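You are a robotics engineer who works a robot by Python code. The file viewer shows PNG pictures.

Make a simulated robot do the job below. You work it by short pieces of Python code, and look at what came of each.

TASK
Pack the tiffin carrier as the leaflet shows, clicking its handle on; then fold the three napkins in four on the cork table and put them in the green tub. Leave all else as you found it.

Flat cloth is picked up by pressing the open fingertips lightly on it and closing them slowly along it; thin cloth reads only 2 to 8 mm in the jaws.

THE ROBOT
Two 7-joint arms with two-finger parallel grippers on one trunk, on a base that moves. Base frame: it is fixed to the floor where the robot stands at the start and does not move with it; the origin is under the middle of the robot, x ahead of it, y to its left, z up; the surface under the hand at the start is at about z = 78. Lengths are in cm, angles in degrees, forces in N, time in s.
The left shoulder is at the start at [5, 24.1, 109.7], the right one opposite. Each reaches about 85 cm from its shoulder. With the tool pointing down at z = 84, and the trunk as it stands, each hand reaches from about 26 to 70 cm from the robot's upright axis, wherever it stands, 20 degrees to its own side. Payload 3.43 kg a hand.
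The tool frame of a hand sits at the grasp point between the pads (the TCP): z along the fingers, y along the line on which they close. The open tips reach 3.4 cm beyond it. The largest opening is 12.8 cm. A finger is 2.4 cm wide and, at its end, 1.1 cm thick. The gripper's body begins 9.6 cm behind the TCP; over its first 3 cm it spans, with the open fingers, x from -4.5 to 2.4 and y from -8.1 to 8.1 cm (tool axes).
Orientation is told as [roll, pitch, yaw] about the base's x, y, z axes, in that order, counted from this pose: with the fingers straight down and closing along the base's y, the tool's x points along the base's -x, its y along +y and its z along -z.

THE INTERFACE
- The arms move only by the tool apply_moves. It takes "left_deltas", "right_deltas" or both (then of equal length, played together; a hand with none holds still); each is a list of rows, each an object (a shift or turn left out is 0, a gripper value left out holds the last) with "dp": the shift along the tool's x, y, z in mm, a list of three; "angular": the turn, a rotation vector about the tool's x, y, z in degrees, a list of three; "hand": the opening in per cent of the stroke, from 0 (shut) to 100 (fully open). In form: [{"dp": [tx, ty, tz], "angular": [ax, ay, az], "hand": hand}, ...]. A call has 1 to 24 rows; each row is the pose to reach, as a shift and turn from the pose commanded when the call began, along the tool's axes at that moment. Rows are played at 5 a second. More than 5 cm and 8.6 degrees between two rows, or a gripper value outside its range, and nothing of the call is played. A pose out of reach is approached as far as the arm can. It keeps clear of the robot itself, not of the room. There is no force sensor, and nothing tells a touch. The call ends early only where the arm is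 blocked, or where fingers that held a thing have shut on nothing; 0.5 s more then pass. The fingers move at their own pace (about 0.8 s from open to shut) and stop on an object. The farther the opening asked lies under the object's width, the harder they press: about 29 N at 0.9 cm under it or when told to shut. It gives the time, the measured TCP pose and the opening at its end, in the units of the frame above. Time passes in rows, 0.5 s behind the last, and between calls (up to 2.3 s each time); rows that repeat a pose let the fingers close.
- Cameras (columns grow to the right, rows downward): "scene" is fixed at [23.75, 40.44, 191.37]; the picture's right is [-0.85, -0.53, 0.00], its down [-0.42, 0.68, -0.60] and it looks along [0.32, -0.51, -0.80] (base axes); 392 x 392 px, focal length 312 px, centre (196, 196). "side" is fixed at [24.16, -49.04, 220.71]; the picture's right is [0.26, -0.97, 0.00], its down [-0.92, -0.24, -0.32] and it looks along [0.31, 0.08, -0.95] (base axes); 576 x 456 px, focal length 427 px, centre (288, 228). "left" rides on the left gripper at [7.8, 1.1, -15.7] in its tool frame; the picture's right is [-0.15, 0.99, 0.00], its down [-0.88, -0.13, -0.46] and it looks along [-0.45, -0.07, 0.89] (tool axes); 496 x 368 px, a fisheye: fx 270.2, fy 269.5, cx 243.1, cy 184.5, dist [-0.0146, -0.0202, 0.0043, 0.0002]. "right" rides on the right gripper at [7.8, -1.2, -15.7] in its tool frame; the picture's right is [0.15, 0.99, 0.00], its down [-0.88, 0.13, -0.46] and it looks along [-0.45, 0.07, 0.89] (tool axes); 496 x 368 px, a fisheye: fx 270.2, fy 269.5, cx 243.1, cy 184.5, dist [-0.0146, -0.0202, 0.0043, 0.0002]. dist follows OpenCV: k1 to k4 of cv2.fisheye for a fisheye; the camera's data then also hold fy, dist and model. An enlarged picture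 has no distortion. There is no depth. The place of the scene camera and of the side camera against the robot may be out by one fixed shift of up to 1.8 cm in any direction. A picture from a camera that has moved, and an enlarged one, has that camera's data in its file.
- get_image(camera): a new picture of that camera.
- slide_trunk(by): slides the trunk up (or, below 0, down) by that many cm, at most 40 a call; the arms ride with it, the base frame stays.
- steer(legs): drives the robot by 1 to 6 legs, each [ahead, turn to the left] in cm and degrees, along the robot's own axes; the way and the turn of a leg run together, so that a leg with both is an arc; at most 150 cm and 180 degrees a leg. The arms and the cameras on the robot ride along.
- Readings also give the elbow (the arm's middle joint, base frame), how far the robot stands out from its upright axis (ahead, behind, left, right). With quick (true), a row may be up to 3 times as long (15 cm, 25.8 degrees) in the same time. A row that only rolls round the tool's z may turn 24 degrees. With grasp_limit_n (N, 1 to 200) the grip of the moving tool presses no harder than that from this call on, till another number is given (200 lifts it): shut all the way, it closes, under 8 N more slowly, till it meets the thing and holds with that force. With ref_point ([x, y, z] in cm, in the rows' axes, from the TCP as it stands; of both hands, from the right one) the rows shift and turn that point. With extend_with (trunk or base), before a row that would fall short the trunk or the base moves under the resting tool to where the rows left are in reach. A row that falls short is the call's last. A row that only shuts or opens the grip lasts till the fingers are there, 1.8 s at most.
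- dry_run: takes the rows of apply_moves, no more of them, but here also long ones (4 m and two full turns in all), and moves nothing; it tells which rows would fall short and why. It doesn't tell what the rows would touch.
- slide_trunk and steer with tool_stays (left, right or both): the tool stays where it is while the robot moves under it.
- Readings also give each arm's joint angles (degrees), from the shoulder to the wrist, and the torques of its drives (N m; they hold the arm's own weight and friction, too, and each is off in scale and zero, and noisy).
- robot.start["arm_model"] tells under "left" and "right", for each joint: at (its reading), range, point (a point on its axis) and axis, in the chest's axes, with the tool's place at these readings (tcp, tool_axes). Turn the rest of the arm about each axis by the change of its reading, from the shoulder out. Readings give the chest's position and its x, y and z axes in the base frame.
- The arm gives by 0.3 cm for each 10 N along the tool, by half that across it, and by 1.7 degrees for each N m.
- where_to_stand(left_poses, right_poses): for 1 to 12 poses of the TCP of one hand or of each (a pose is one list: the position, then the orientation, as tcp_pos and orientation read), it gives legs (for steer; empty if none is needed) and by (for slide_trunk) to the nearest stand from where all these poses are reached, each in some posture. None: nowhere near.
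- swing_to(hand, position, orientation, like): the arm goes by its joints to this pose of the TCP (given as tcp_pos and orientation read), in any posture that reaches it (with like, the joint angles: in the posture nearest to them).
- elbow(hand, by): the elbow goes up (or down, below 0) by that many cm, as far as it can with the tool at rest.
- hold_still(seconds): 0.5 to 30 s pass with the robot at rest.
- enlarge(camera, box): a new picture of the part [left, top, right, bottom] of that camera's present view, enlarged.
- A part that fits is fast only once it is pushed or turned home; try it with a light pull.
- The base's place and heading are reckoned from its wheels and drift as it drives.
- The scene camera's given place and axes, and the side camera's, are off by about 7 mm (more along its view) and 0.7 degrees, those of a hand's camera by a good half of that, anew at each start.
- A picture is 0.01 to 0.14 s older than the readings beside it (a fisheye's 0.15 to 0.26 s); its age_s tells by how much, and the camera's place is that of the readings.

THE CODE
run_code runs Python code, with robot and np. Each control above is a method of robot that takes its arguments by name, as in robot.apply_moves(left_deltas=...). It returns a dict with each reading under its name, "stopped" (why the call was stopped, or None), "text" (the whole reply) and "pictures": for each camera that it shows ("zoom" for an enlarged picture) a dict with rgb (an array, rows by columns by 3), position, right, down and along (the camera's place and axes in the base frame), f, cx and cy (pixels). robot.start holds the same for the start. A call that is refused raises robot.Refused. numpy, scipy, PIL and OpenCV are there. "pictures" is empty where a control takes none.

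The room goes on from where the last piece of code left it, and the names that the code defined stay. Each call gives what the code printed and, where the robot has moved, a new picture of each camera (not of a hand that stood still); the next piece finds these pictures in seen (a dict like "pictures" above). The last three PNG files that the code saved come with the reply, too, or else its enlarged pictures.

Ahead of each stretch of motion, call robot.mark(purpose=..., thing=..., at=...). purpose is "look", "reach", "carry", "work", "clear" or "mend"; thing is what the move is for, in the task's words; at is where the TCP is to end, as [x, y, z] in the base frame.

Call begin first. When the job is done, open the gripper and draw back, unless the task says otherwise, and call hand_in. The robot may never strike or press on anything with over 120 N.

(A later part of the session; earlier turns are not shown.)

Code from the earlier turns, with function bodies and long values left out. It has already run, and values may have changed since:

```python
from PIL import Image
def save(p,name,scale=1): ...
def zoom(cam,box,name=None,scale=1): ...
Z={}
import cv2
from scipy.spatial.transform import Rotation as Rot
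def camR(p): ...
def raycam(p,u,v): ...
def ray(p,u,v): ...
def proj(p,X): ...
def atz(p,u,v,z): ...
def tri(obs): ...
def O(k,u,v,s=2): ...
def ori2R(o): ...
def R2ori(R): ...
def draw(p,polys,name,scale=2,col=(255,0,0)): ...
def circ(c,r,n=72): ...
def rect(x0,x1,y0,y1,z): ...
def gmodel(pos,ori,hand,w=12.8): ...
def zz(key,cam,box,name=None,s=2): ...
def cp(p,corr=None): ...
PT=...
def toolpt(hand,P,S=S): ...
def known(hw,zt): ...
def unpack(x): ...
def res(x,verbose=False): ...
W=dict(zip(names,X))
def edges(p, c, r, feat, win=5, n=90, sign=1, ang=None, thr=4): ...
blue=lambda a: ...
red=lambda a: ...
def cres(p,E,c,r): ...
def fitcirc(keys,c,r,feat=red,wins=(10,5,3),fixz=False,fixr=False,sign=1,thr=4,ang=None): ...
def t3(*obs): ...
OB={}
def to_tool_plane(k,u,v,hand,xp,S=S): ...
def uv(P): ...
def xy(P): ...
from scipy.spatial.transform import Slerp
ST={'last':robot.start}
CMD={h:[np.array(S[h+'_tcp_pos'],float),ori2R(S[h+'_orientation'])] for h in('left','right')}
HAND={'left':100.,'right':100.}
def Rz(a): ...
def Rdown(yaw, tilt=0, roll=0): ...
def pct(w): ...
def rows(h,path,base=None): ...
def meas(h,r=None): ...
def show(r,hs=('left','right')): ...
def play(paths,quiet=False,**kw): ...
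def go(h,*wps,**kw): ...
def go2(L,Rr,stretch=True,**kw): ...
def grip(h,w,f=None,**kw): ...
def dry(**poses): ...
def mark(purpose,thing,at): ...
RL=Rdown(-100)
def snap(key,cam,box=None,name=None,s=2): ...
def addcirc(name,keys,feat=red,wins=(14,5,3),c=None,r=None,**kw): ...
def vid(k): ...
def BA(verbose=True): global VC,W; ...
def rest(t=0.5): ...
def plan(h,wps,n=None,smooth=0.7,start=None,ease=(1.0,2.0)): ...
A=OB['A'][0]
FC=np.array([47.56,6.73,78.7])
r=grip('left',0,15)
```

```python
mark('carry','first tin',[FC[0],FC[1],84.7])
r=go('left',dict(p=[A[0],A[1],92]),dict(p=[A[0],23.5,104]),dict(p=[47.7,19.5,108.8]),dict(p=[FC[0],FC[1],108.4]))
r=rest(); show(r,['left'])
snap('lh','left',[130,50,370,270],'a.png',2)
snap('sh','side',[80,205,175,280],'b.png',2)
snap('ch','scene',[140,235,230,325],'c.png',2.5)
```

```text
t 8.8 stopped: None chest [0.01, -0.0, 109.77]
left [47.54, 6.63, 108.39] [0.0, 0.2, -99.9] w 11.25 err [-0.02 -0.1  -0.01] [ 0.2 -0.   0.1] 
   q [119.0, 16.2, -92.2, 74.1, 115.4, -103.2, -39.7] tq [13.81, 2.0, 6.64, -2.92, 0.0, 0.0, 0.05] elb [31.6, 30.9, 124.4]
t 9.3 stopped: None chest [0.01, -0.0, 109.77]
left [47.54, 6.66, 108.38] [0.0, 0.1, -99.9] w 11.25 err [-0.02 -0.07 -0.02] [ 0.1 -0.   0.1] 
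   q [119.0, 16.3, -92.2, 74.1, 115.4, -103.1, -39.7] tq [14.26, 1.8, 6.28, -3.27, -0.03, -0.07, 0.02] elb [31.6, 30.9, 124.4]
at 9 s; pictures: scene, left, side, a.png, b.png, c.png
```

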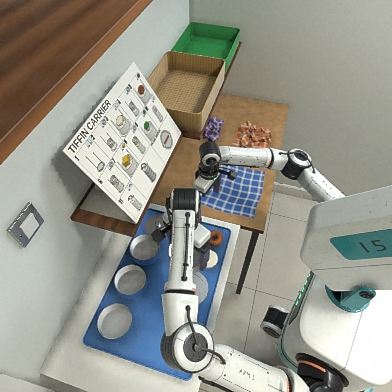

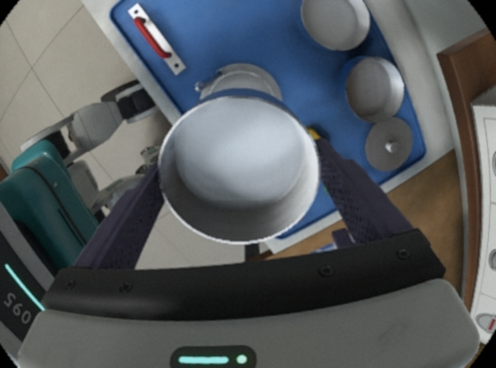

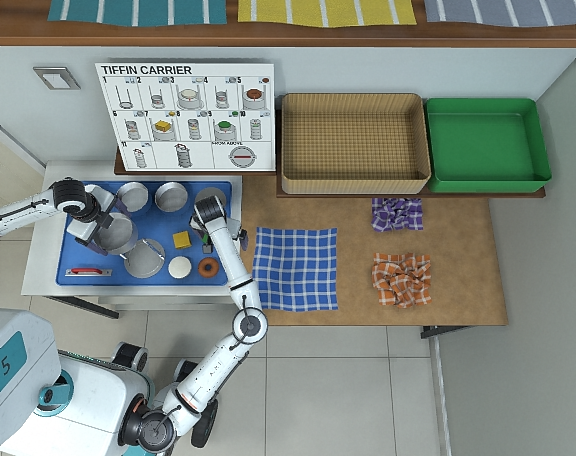

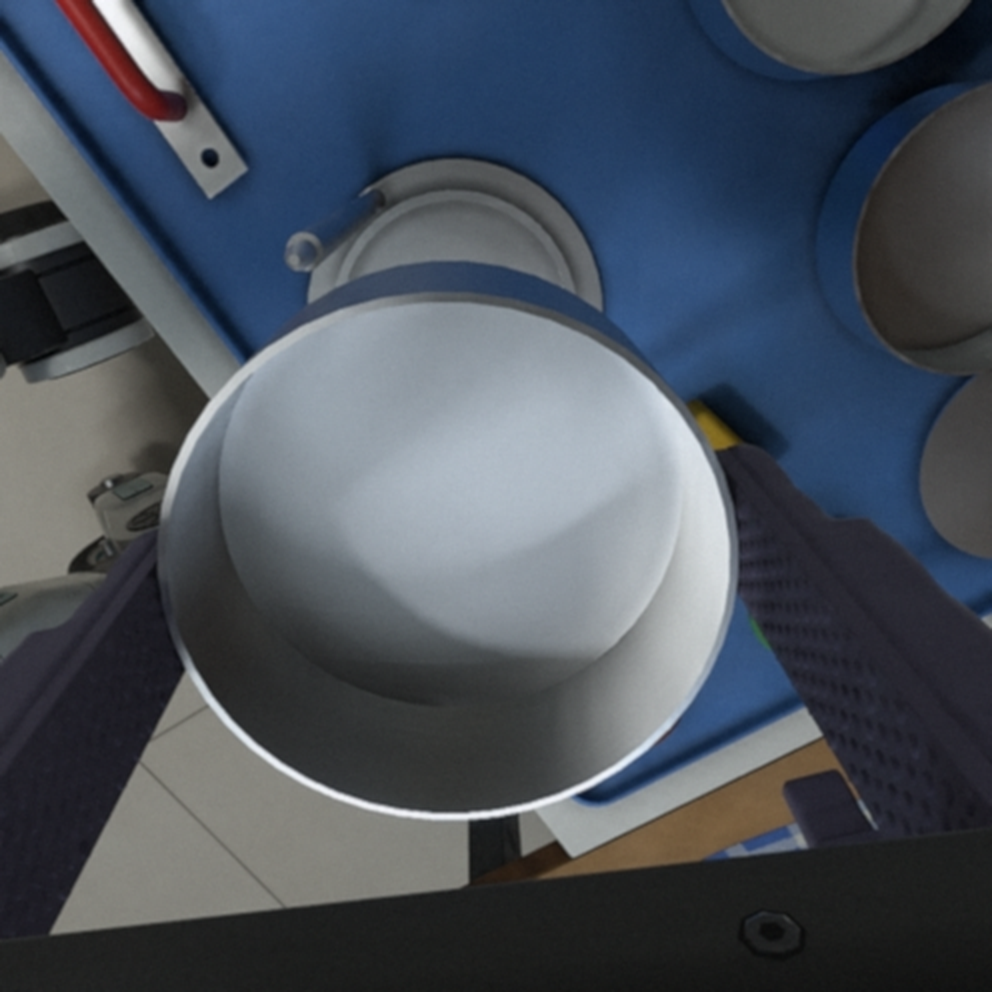

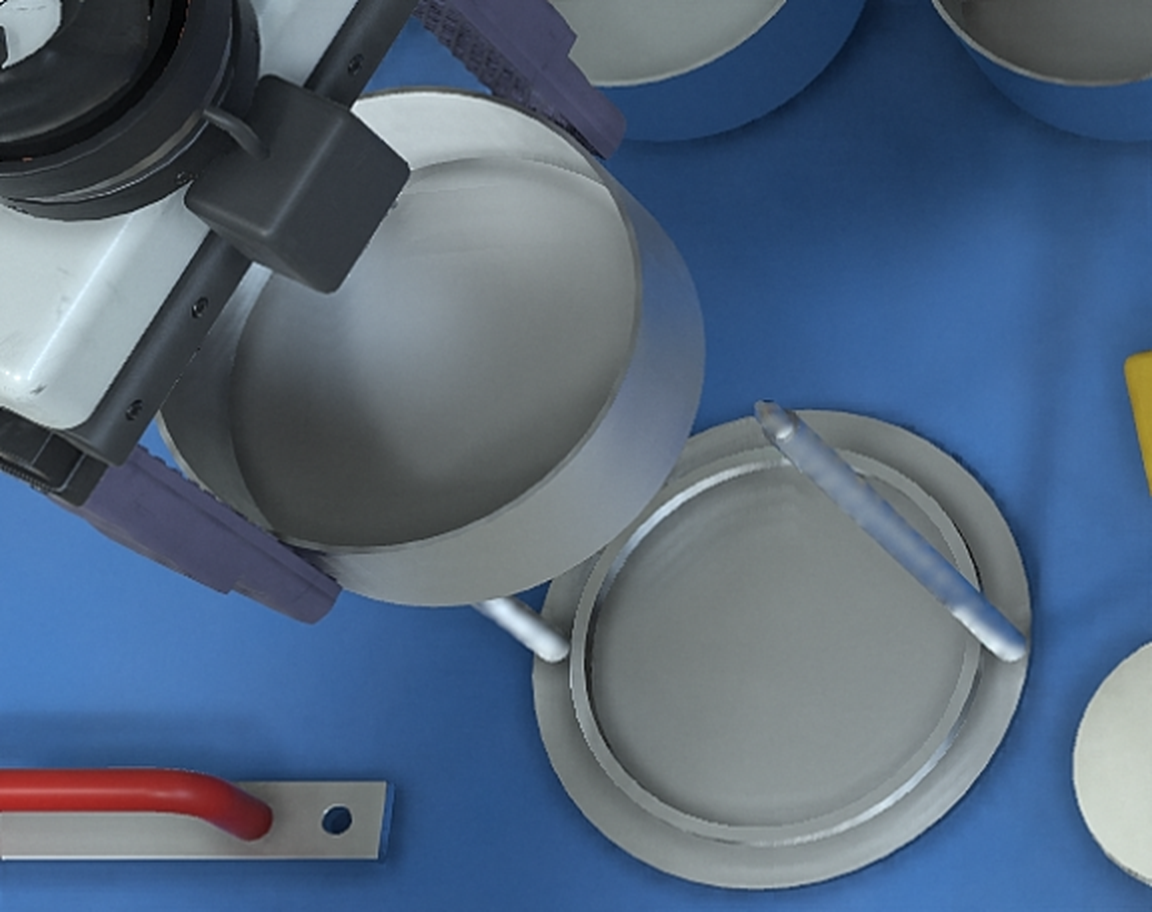

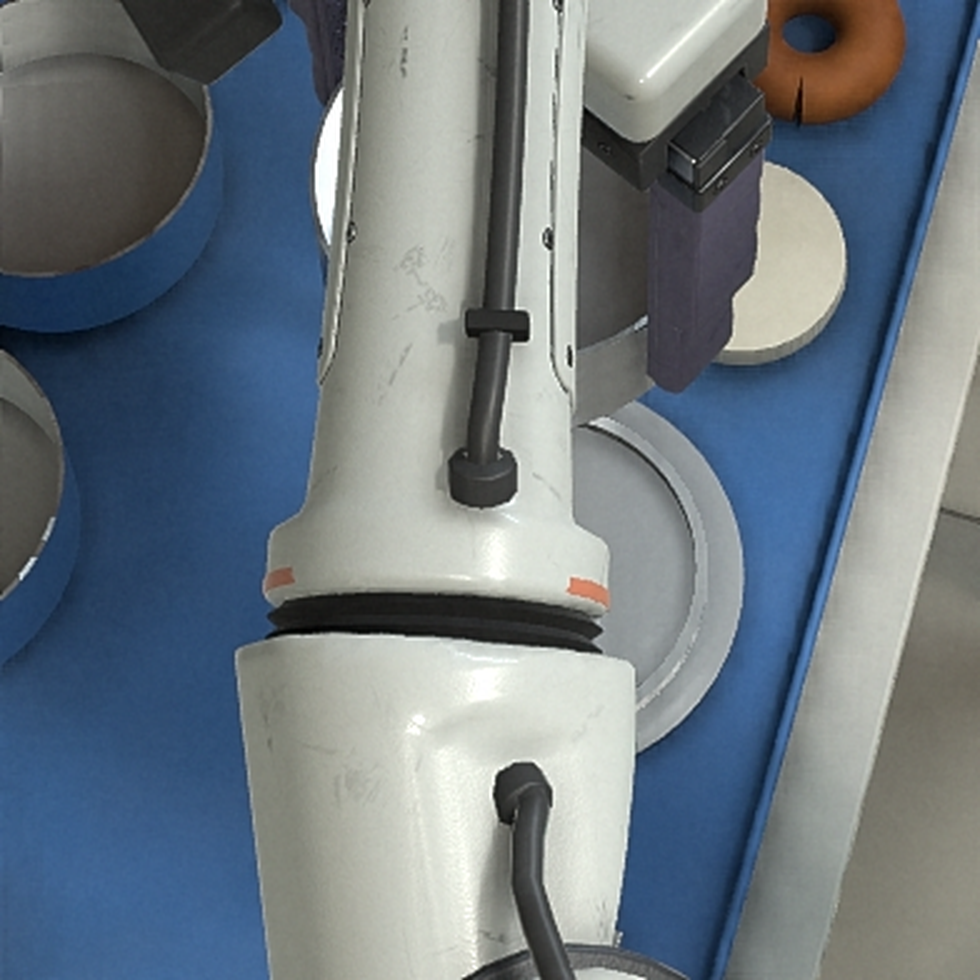

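```python
p,R=meas('left')
c,r_,_=fitcirc(['lh','sh'],[p[0],p[1],p[2]-0.9],5.6,sign=0,wins=(3,2),thr=3)
print('tin in tool',R.T@(c-p))
fitcirc(['lh'],c,5.6,sign=1,wins=(3,2),thr=3,fixz=True)
print('shL',atz(cp(Z['lh']),303/2,250/2,W['shL'][2]),W['shL'],'hole',atz(cp(Z['lh']),210/2,158/2,78.93),W['holeR'])
fitcirc(['lh'],*OB['base'],wins=(3,2),fixz=True,fixr=True,ang=(20,150))
draw(cp(Z['sh']),[circ(c,5.6),circ(c-[0,0,4.6],5.6),W['tipR'],W['shR']],'a.png')
draw(cp(Z['lh']),[circ(c,5.6),circ(c-[0,0,4.6],5.6),W['tipL'],W['shL'],circ(*OB['base'])],'b.png')
```

```text
['lh', 'sh'] [ 47.51   6.62 107.6 ] 5.531 [(90, 0.005), (39, 0.019)]
tin in tool [-0.04 -0.02  0.78]
['lh'] [ 47.51   6.62 107.6 ] 5.532 [(89, 0.006)]
shL [45.7  12.82 99.21] [45.92 12.78 99.21] hole [39.59 16.59 78.93] [39.71 16.67 78.93]
['lh'] [47.45  6.7  78.73] 6.883 [(70, 0.002)]
at 9 s; pictures: a.png, b.png
```

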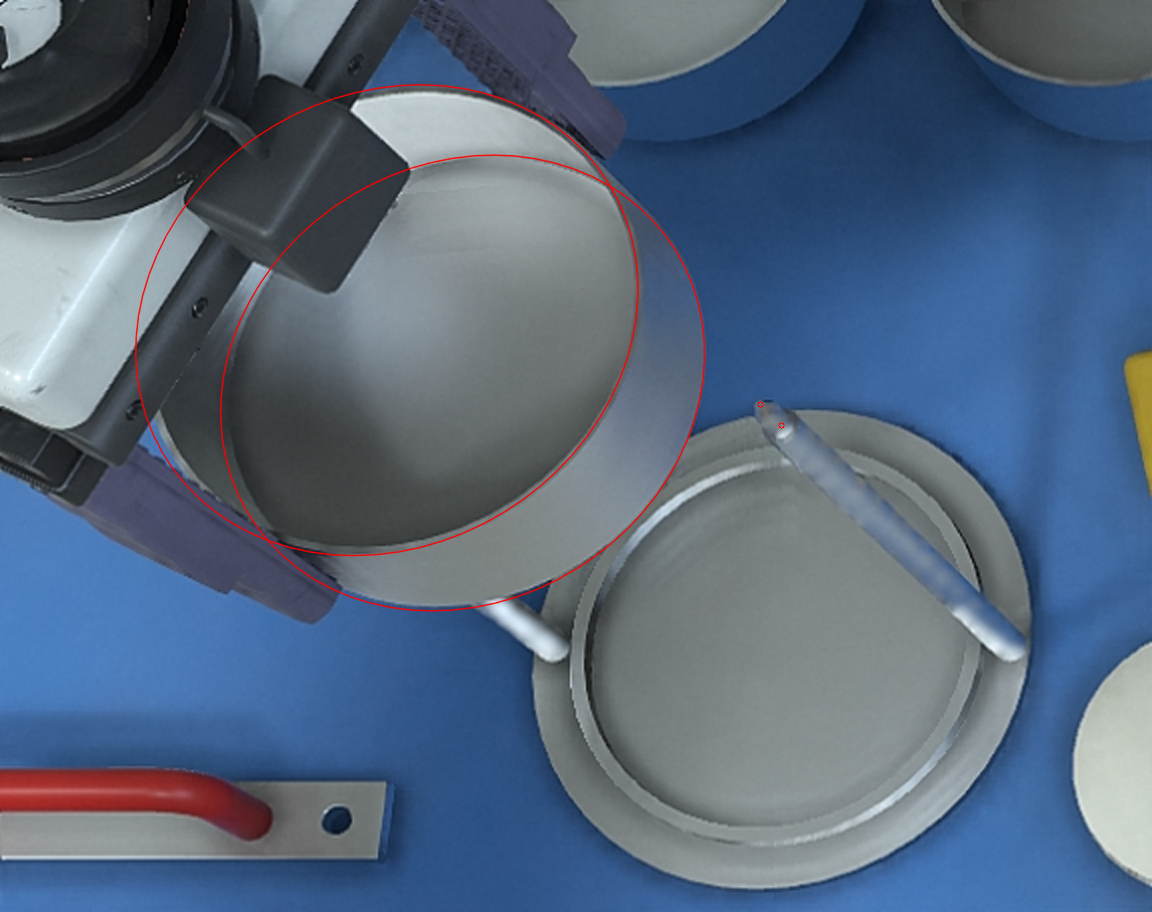

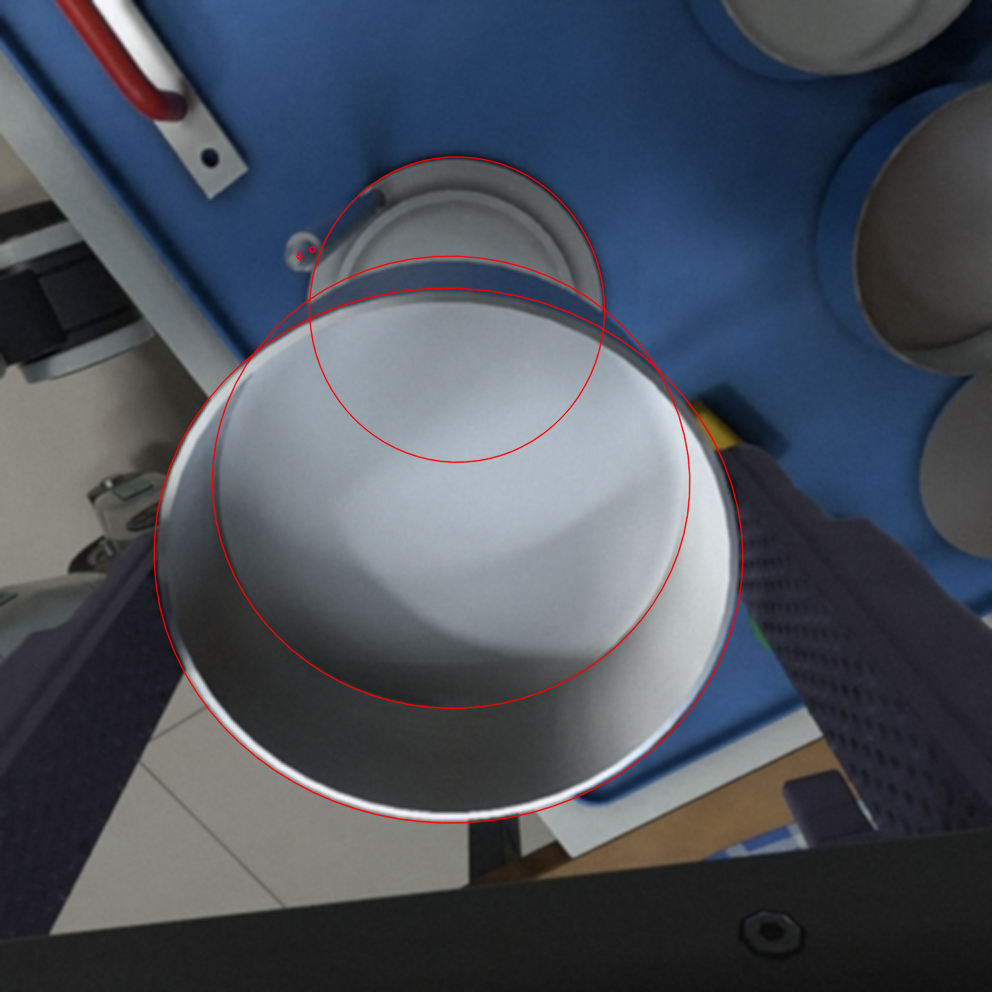

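```python
r=go('left',dict(p=[47.53,6.77,107.3],v=1.2),dict(p=[47.53,6.76,103.5],v=1.6),dict(p=[47.53,6.75,85.9],v=2.6))
snap('lh','left',[130,50,370,270],'a.png',2)
snap('sh','side',[95,215,190,290],'b.png',2)
p,R=meas('left')
c,r_,_=fitcirc(['lh','sh'],[p[0],p[1],p[2]-0.8],5.55,sign=0,wins=(3,2),thr=3)
fitcirc(['lh'],*OB['base'],wins=(4,2),fixz=True,fixr=True,ang=(20,150));fitcirc(['sh'],*OB['base'],wins=(3,2),fixz=True,fixr=True);
```

```text
t 12.0 stopped: None chest [0.01, -0.0, 109.74]
left [47.53, 6.76, 85.87] [0.0, 0.1, -100.0] w 11.25 err [-0.    0.01 -0.03] [ 0.1 -0.  -0. ] 
   q [99.8, 20.8, -103.5, 90.1, 99.2, -80.2, -32.6] tq [15.1, 1.18, 7.59, -1.47, -0.07, -0.04, 0.11] elb [34.3, 33.3, 114.3]
['lh', 'sh'] [47.53  6.76 85.17] 5.502 [(86, 0.008), (40, 0.025)]
['lh'] [47.6   6.63 78.73] 6.883 [(30, 0.013)]
['sh'] [47.56  6.76 78.73] 6.883 [(56, 0.007)]
at 12 s; pictures: scene, left, side, a.png, b.png
```

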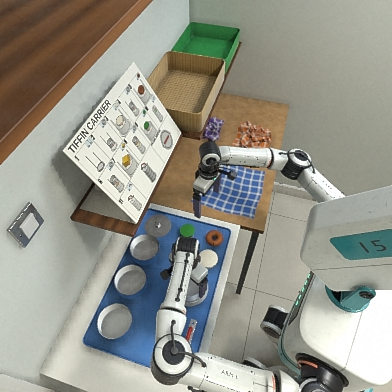

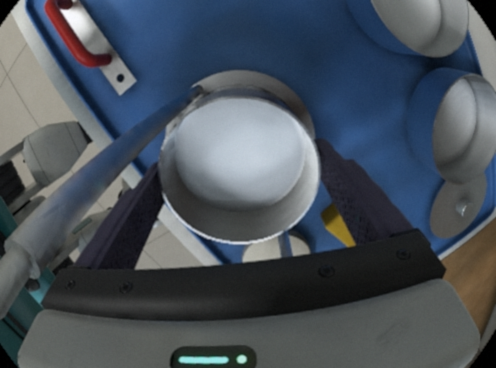

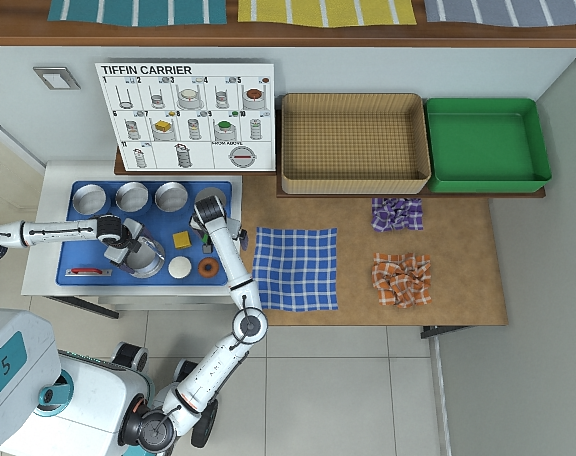

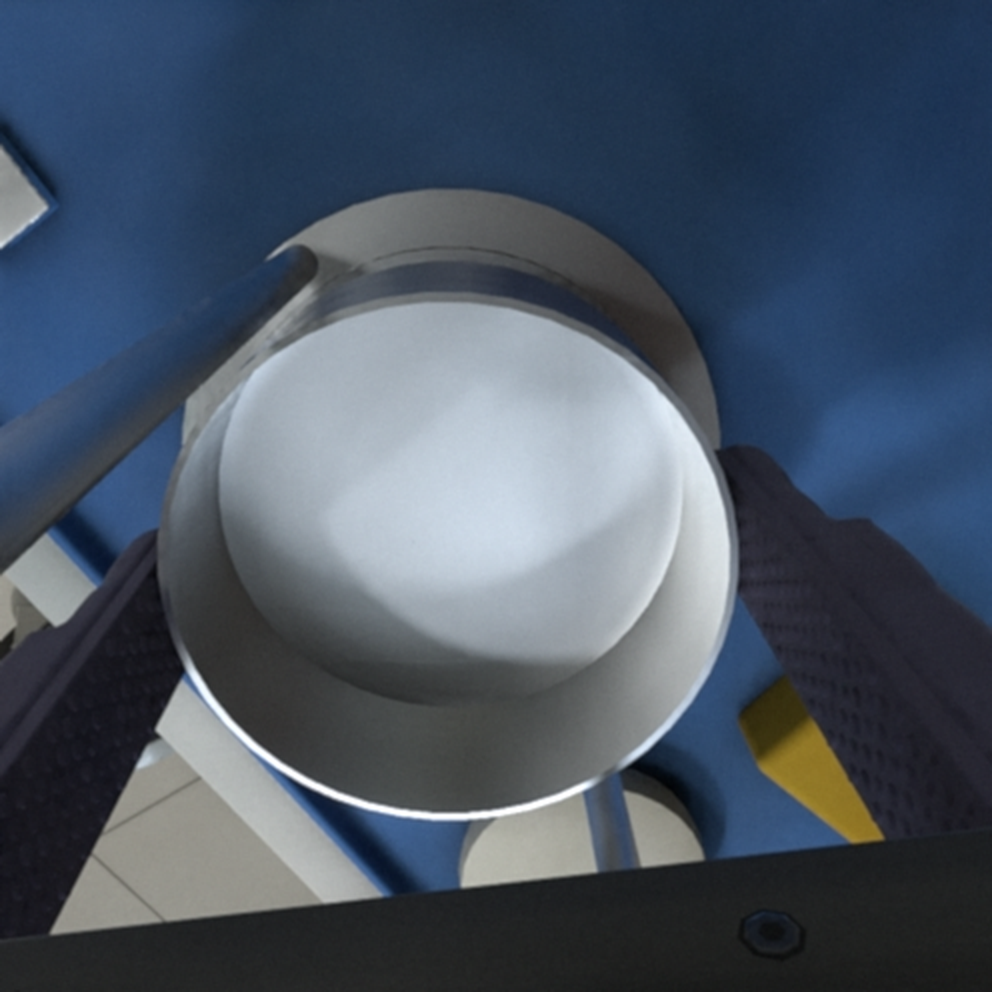

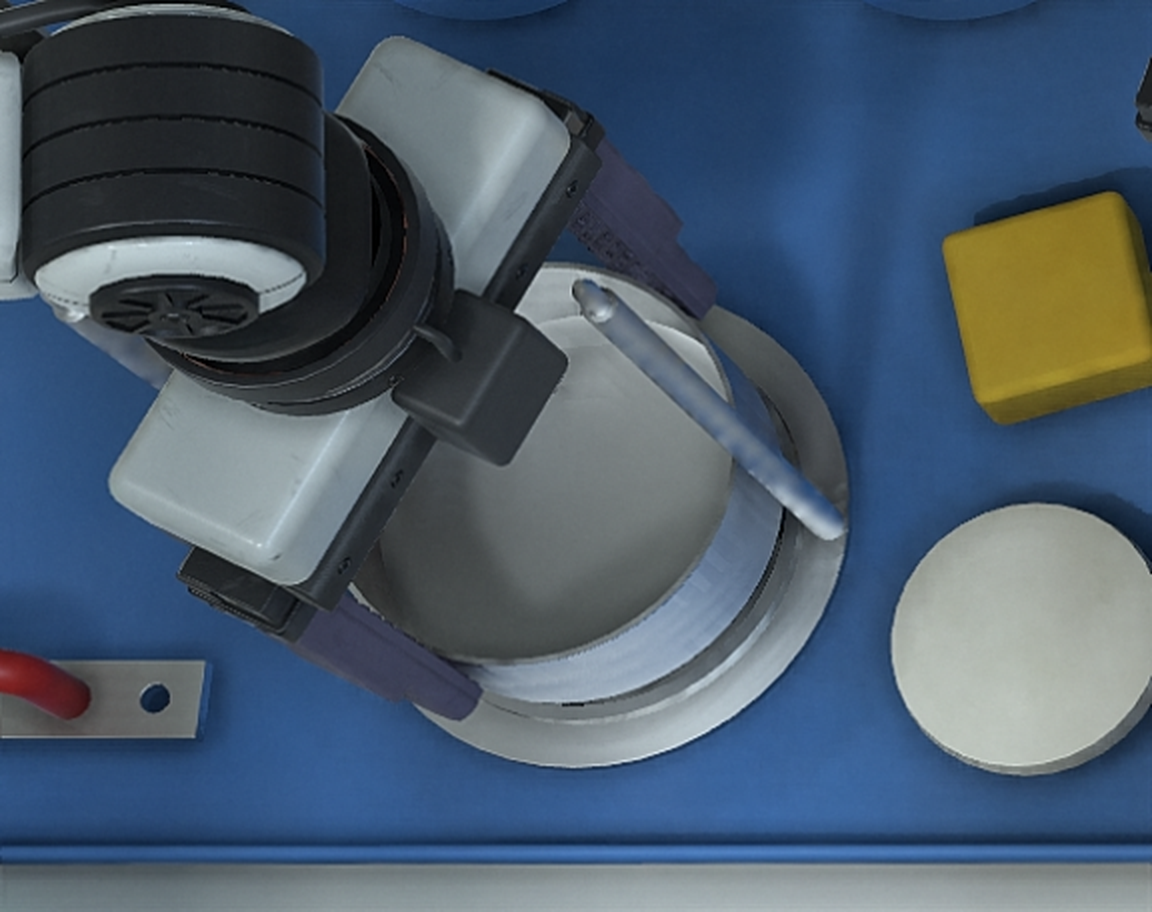

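```python
r=go('left',dict(p=[47.55,6.72,84.55],v=0.5))
snap('lh2','left',[130,50,370,270])
snap('sh','side',[95,215,190,290],'b.png',2)
p,R=meas('left')
c,r_,_=fitcirc(['lh2','sh'],[p[0],p[1],p[2]-0.8],5.55,sign=0,wins=(3,2),thr=3)
def flow(k1,k2,box):
    a=cv2.cvtColor(Z[k1]['rgb'],cv2.COLOR_RGB2GRAY).astype('f')[box[1]:box[3],box[0]:box[2]];b=cv2.cvtColor(Z[k2]['rgb'],cv2.COLOR_RGB2GRAY).astype('f')[box[1]:box[3],box[0]:box[2]]
    return cv2.phaseCorrelate(a,b,cv2.createHanningWindow(a.shape[::-1],cv2.CV_32F))
print(flow('lh','lh2',[170,380,290,425]))
Image.fromarray(np.hstack([Z['lh']['rgb'],Z['lh2']['rgb']])).save('a.png')
```

```text
t 13.3 stopped: None chest [-0.03, 0.01, 109.75]
left [47.53, 6.73, 84.73] [0.0, 0.1, -100.0] w 11.25 err [-0.02  0.01  0.18] [ 0.1 -0.  -0. ] 
   q [98.5, 20.6, -103.9, 89.9, 98.1, -79.3, -32.5] tq [12.36, 0.77, 6.01, -1.32, -0.21, 0.3, 0.12] elb [34.4, 33.2, 113.7]
['lh2', 'sh'] [47.51  6.68 83.92] 5.54 [(87, 0.004), (46, 0.041)]
((0.02900041442040191, 0.6399565863166963), 0.5332541963789198)
at 13 s; pictures: scene, left, side, b.png, a.png
```

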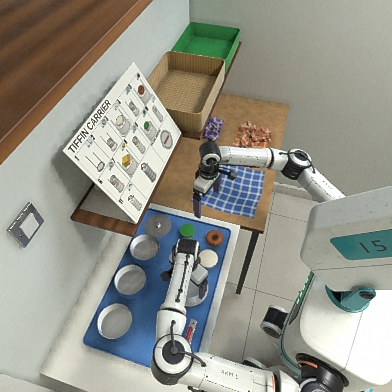

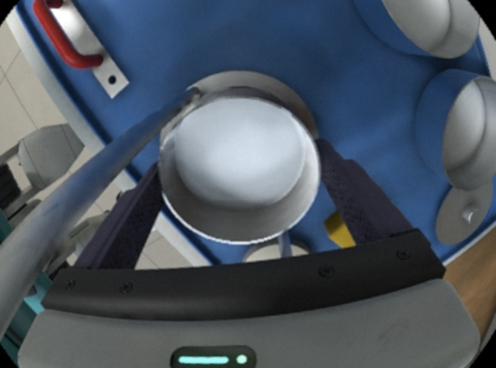

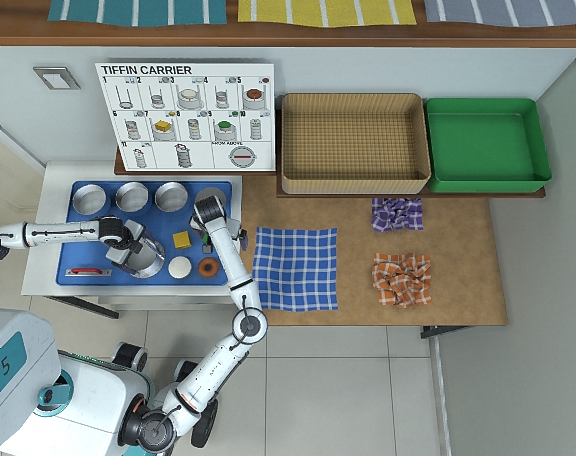

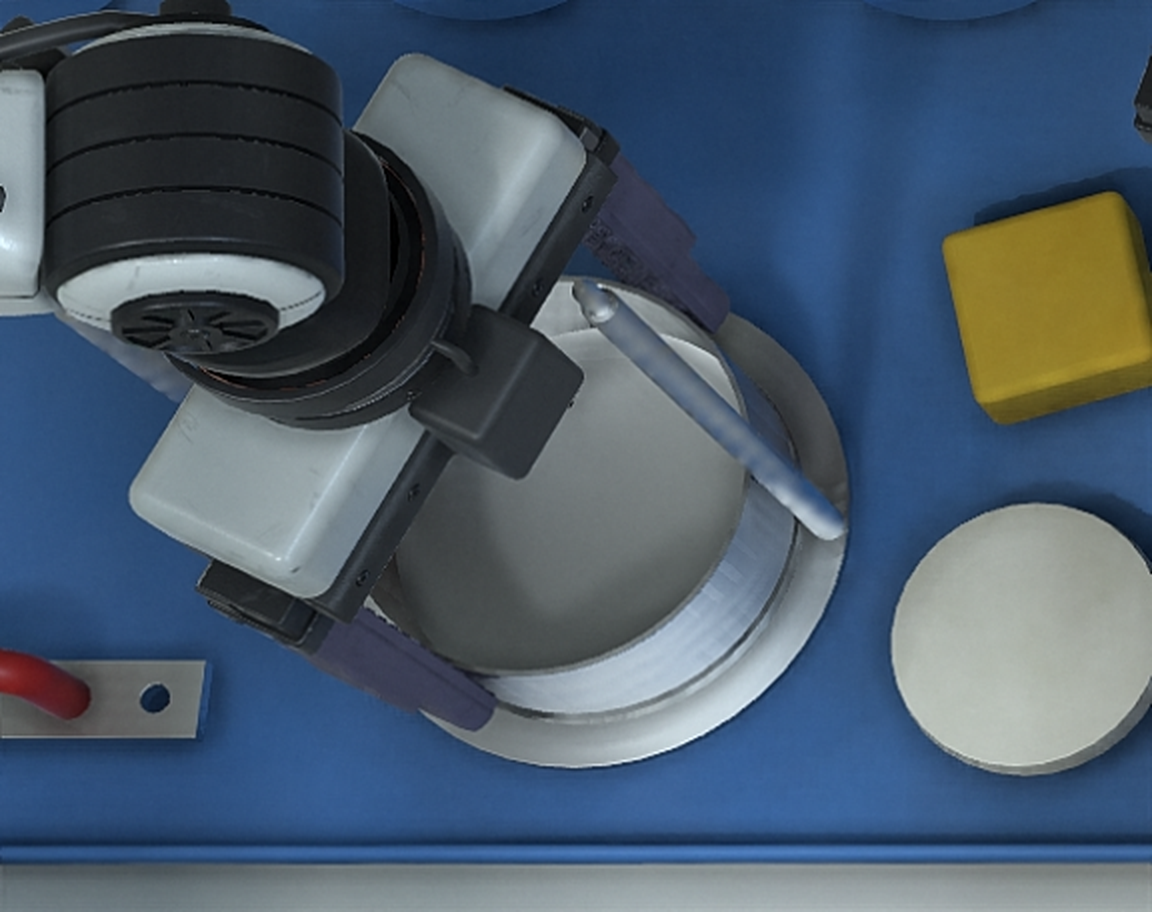

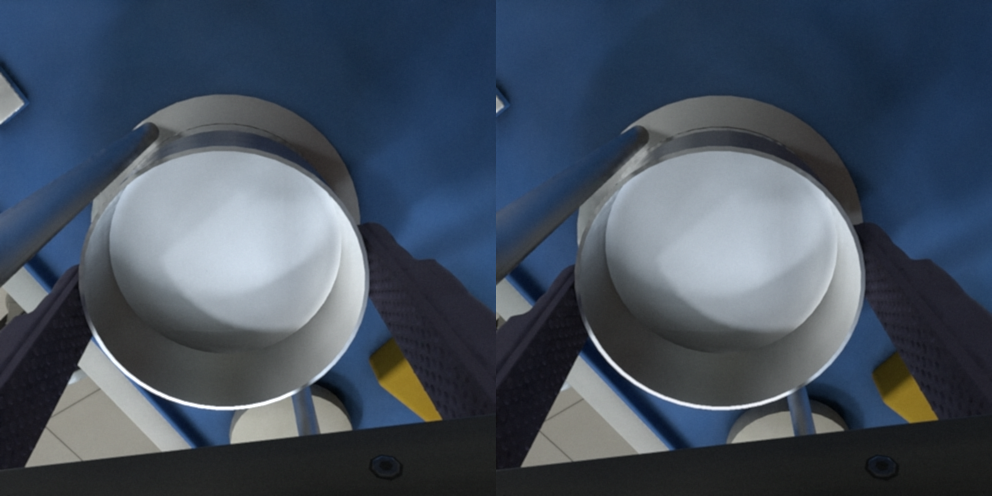

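```python
B=OB['B'][0]
gray=lambda a:a.mean(2)
# inner floor edge of tin B: picked points
for k,pp,s in (('lA2',[(401,460),(380,370),(360,570),(300,635),(210,658),(320,322)],2),('lf',[(880,977),(960,950),(1012,880),(800,957)],2.5),('s3',[(160,122),(110,140),(75,190),(68,235),(205,127)],1)):
    p=cp(Z[k]); zs=np.arange(77.5,80.5,0.02)
    e=[np.mean([np.hypot(*(atz(p,u/s,v/s,z)-B)[:2]) for u,v in pp]) for z in zs]
    print(k,[(rr,round(zs[np.argmin(np.abs(np.array(e)-rr))],2)) for rr in(5.2,5.3,5.42)])
I=OB['idli'][0]; RR=Rdown(-52)
dry(right=[([I[0],I[1],106],RR),([I[0],I[1],82.3],RR),([I[0],I[1],106],RR),([FC[0],FC[1],106],RR),([FC[0],FC[1],83],RR)]);
dry(left=[([FC[0],FC[1],106],RL),([B[0],B[1],100],RL),([B[0],B[1],84.3],RL)]);
```

```text
lA2 [(5.2, np.float64(80.06)), (5.3, np.float64(79.82)), (5.42, np.float64(79.56))]
lf [(5.2, np.float64(79.54)), (5.3, np.float64(79.38)), (5.42, np.float64(79.2))]
s3 [(5.2, np.float64(79.64)), (5.3, np.float64(79.42)), (5.42, np.float64(79.18))]
right hand would fall short: row 5 (row 5: the arm would meet the other arm; short by 19.8 cm and 0.0 degrees; the last pose is in reach with the trunk moved by -20.0 cm; with extend_with the robot looks for a place from which the rows are in reach)
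every row is in reach
at 13 s; pictures: scene, side
```

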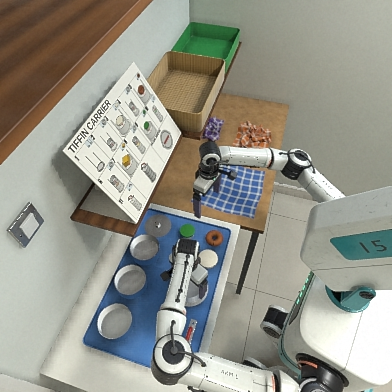

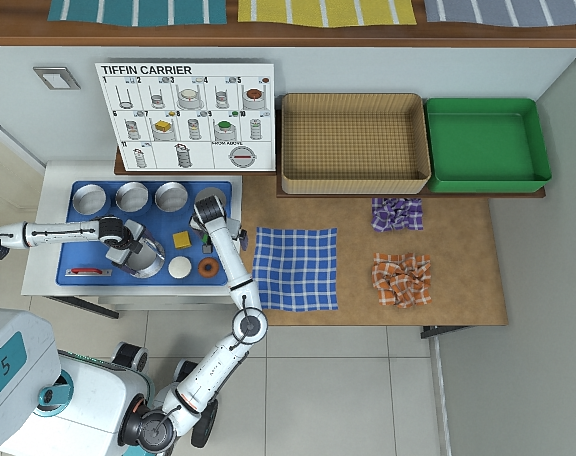

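```python
mark('clear','first tin',[FC[0],FC[1],106])
grip('left',12.8,quiet=True)
go('left',dict(p=[47.55,6.72,104.8],v=3.6),quiet=True,ease=(1.5,0)) if False else None
a=plan('left',[dict(p=[47.55,6.72,104.5],v=3.8),dict(p=[50,11.5,107]),dict(p=[58,24,102]),dict(p=[B[0],B[1],91.5])],smooth=0.5)
b=plan('right',[dict(p=[I[0],I[1],88],R=RR,w=8.5,v=3)])
hold=lambda h,n:[(CMD[h][0].copy(),CMD[h][1].copy(),HAND[h])]*n
print(len(a),len(b))
mark('reach','white cake (right), second tin (left)',[I[0],I[1],82.4])
r=play({'left':a,'right':hold('right',8)+b})
rest()
snap('rI','right',[130,60,370,260]); snap('sh','side',[95,215,190,290],'b.png',2); snap('c7','scene',[160,235,230,310],'c.png',2.5)
r=ST['last']
draw(cp(Z['rI']),[circ(*OB[k]) for k in OB]+gmodel(r['right_tcp_pos'],r['right_orientation'],'right',r['right_width'])[:2],'a.png',2)
```

```text
15 8
t 18.1 stopped: None chest [-0.0, 0.0, 109.67]
left [61.22, 30.66, 91.51] [0.0, 0.0, -100.0] w 12.81 err [-0.02  0.02  0.01] [0. 0. 0.] 
   q [100.5, 31.0, -101.9, 50.5, 101.0, -90.9, -81.3] tq [16.86, -0.2, 5.61, -1.86, -0.06, -0.09, 0.04] elb [32.2, 38.4, 114.3]
right [47.5, -6.19, 87.97] [0.2, 0.0, -52.0] w 8.4 err [ 0.04  0.   -0.03] [ 0.1 -0.2 -0. ] 
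   q [86.4, 20.7, -81.8, 89.7, -93.5, 96.7, -59.5] tq [15.02, -0.66, 6.27, 0.27, -0.15, 0.02, 0.03] elb [34.7, -33.2, 108.1]
at 19 s; pictures: scene, right, left, side, b.png, c.png, a.png
```

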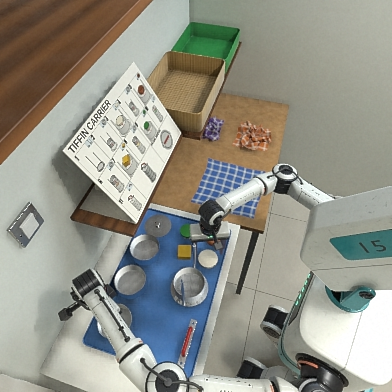

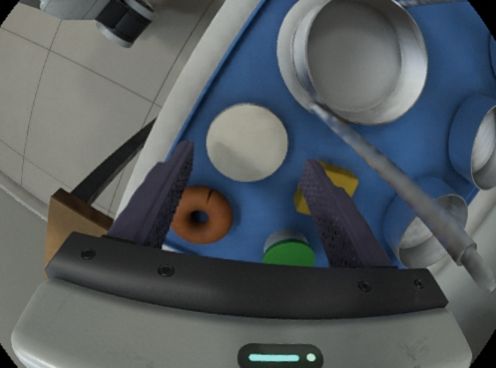

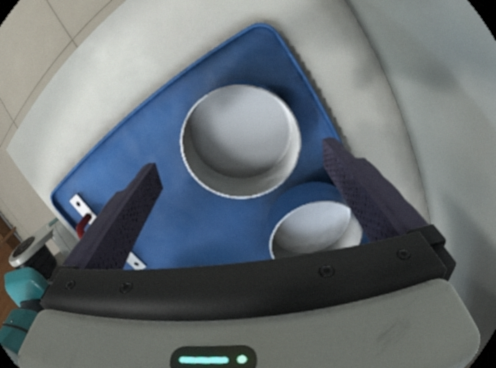

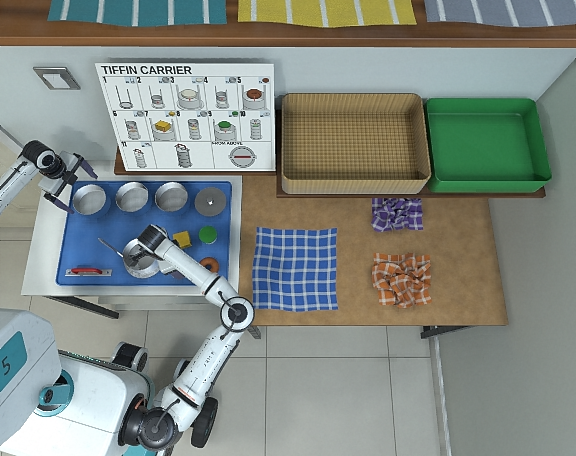

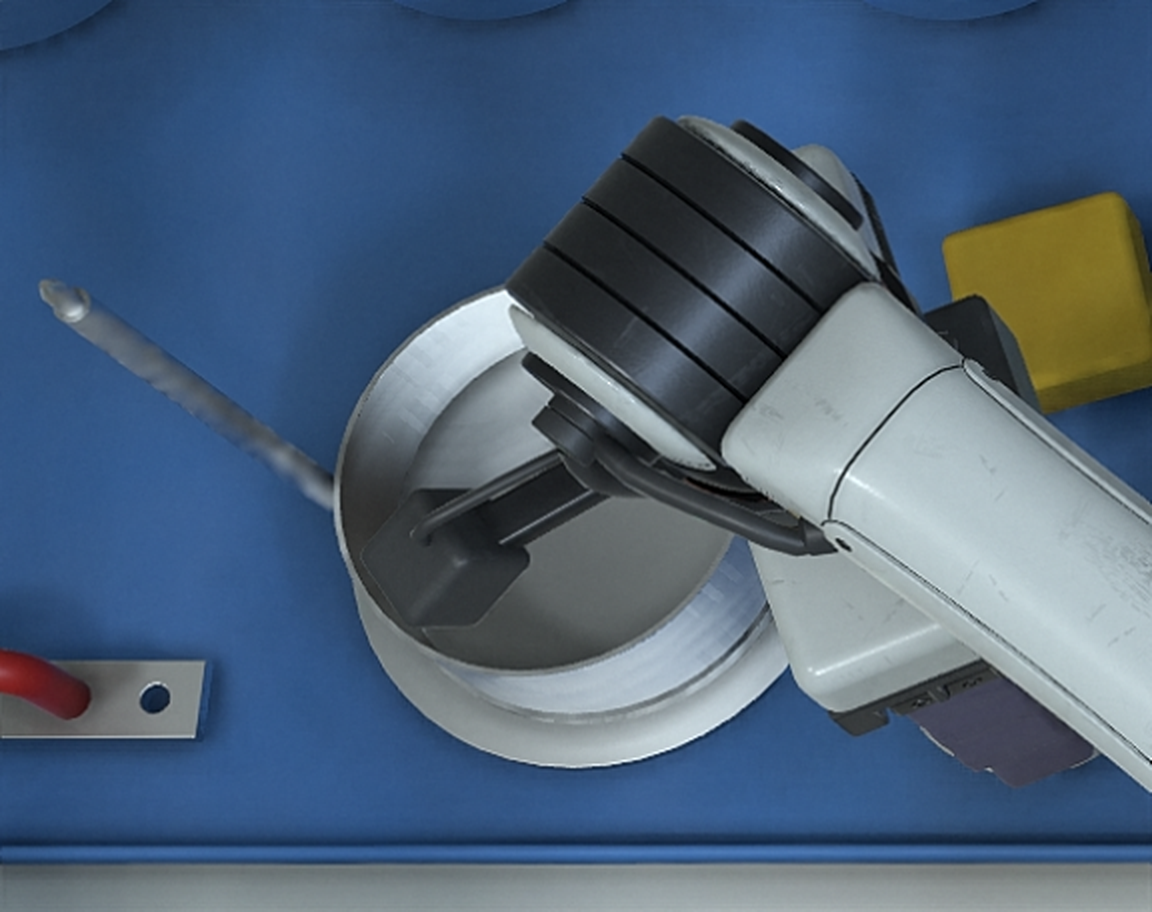

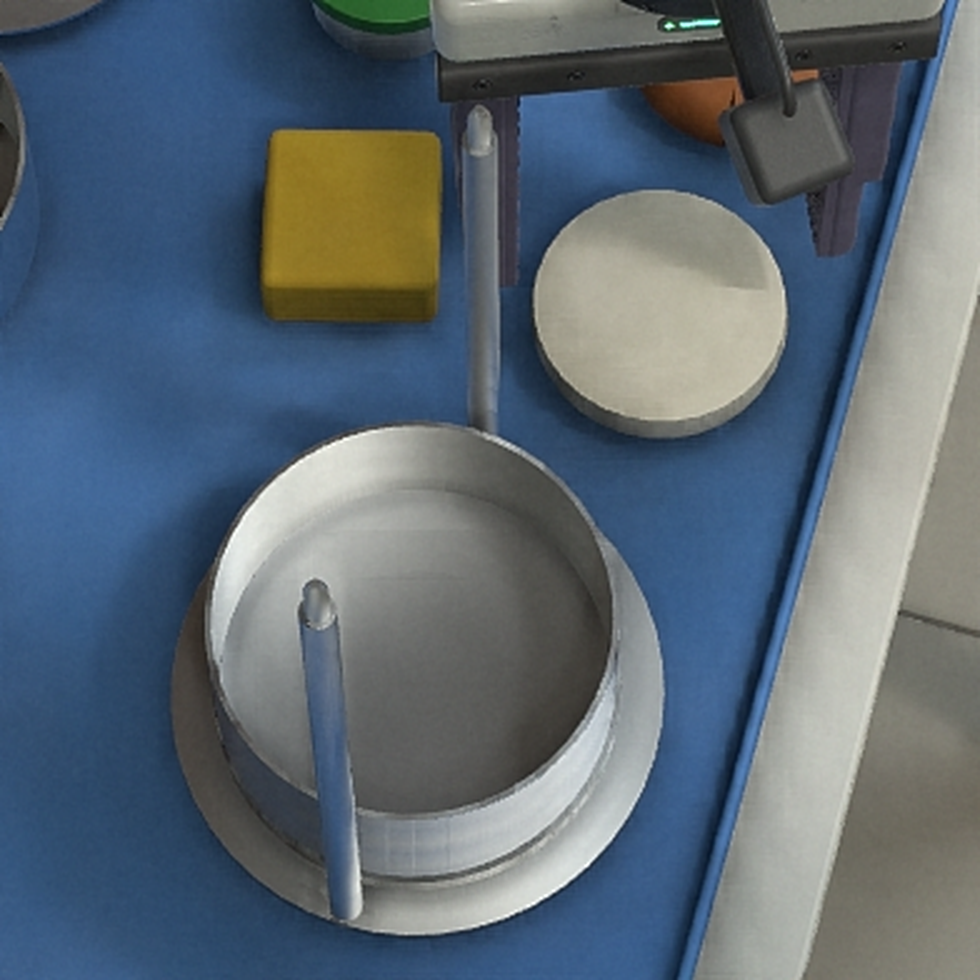

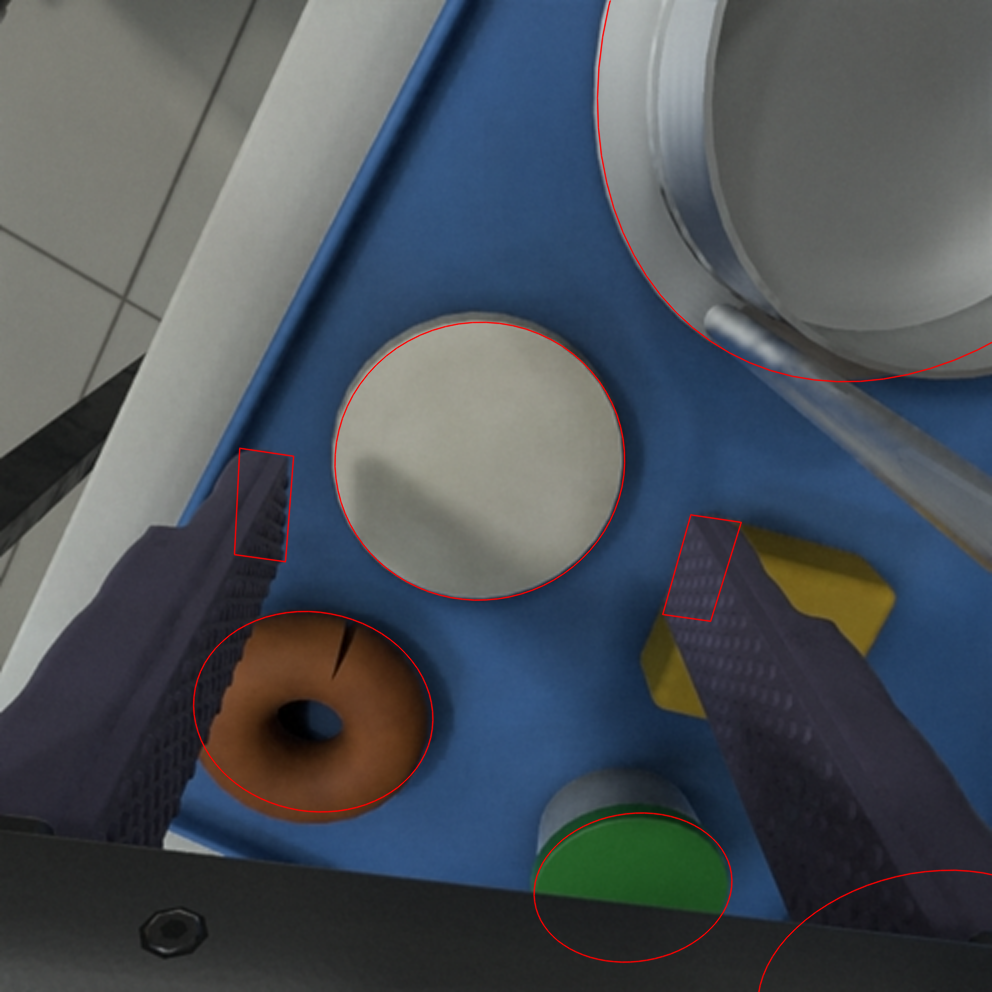

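```python
snap('rI2','right',[270,0,440,135]); snap('lB','left',[130,60,370,260])
snap('s7','side',[165,175,260,250],'a.png',2)
addcirc('idli',['rI'],feat=lambda a:-a[...,1],wins=(2,2)); addcirc('base',['rI'],wins=(4,2),ang=(170,260),fixr=True); addcirc('B',['lB'],wins=(4,2))
PT['crack']+=[('rI',333,679,2),('c5',735,90,2)]
BA()
c,r_,_=fitcirc(['c7','sh','rI2'],[47.55,6.73,83.85],5.5,sign=0,wins=(2,2),thr=3)
for k in ['c7','sh','rI2']: fitcirc([k],c,r_,sign=0,wins=(2,2),thr=3,fixz=True)
OB['vada']=fitcirc(['s5','r2','c1'],[49.9,-15.3,79.5],3.55,feat=blue,wins=(4,3))[:2]
OB['green']=fitcirc(['rf','c1','s7'],[60.5,-11.8,81.3],3.05,feat=lambda a:a[...,2]-a[...,1],wins=(4,3))[:2]
yc=np.array([t3(('s5',396,178),('r2',755,848),('c1',381,470))[0],t3(('s5',575,127),('r2',553,917),('c1',384,354))[0],t3(('s5',606,291),('r2',517,741),('c1',500,356))[0],t3(('s5',434,337),('r2',729,664),('c1',500,468))[0]]); print(yc.mean(0))
print(t3(('s5',627,316),('r2',476,716)), t3(('s5',456,364),('r2',672,641),('c1',499,487)))
draw(cp(Z['rI2']),[circ(c,r_),circ(*OB['base'])],'b.png',2)
```

```text
['rI'] [47.41 -6.2  80.2 ] 3.685 [(87, 0.003)]
['rI'] [47.51  6.73 78.73] 6.883 [(45, 0.001)]
['lB'] [61.22 30.49 83.42] 5.597 [(90, 0.002)]
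shR c1 [-0.15 -7.98]
kn lf [ 1.22 -3.69]
kn lf [ 3.62 -0.13]
kn rf [-3.15 -0.15]
kn g2 [-6.25  0.47]
kn g2 [-7.17  0.24]
kn g2 [-6.72 -0.7 ]
A c2 -0.012 0.044
C lA2 -0.027 0.04
scene [ 0.54  1.56  0.92  0.33 -0.34 -0.12]
side [-0.19  1.04  2.1   0.28  0.24 -0.26]
left [ 0.2  -0.22  0.46  0.01  0.13 -0.1 ]
right [-0.56 -0.12  0.24  0.13  0.18 -0.35]
A [47.73 26.91 83.44  5.58]
B [61.22 30.58 83.44  5.59]
C [65.92 16.89 83.45  5.57]
D [69.42  3.9  83.44  5.56]
base [47.54  6.74 78.76  6.88]
idli [47.44 -6.2  80.23  3.69]
lid [72.79 -8.29 79.16  5.57]
('left', np.float64(33.95), np.float64(22.21), np.float64(120.23)) [-0.03  0.02  0.03 -0.02 -0.16 -0.03]
('left', np.float64(50.28), np.float64(34.53), np.float64(107.32)) [ 0.   -0.01 -0.02  0.    0.08 -0.01]
('left', np.float64(63.74), np.float64(38.08), np.float64(107.33)) [-0.01 -0.04 -0.02  0.04 -0.02 -0.  ]
('right', np.float64(41.78), np.float64(-0.78), np.float64(103.6)) [ 0.01  0.02 -0.01 -0.02  0.01  0.02]
('right', np.float64(48.85), np.float64(-21.45), np.float64(111.51)) [ 0.01 -0.03 -0.02  0.03  0.04 -0.04]
[1.16 3.36] {'tipL': array([ 45.87,  12.79, 100.95]), 'tipR': array([ 49.18,   0.54, 100.99]), 'shL': array([45.91, 12.75, 99.22]), 'shR': array([49.19,  0.59, 99.28]), 'holeL': array([36.4 , 28.84, 78.96]), 'holeR': array([39.71, 16.63, 78.97])}
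['c7', 'sh', 'rI2'] [47.51  6.71 83.91] 5.521 [(69, 0.021), (50, 0.037), (45, 0.01)]
['c7'] [47.51  6.7  83.91] 5.516 [(65, 0.019)]
['sh'] [47.57  6.68 83.91] 5.569 [(47, 0.011)]
['rI2'] [47.54  6.69 83.91] 5.547 [(81, 0.003)]
['s5', 'r2', 'c1'] [ 49.95 -15.31  79.56] 3.582 [(90, 0.016), (89, 0.021), (90, 0.069)]
['rf', 'c1', 's7'] [ 60.43 -11.86  81.25] 3.064 [(82, 0.052), (90, 0.034), (89, 0.025)]
[56.59 -3.67 80.9 ]
(array([55.83, -7.09, 78.45]), array([0.02, 0.02])) (array([53.2 , -2.94, 78.48]), array([0.02, 0.09, 0.1 ]))
at 19 s; pictures: a.png, b.png
```

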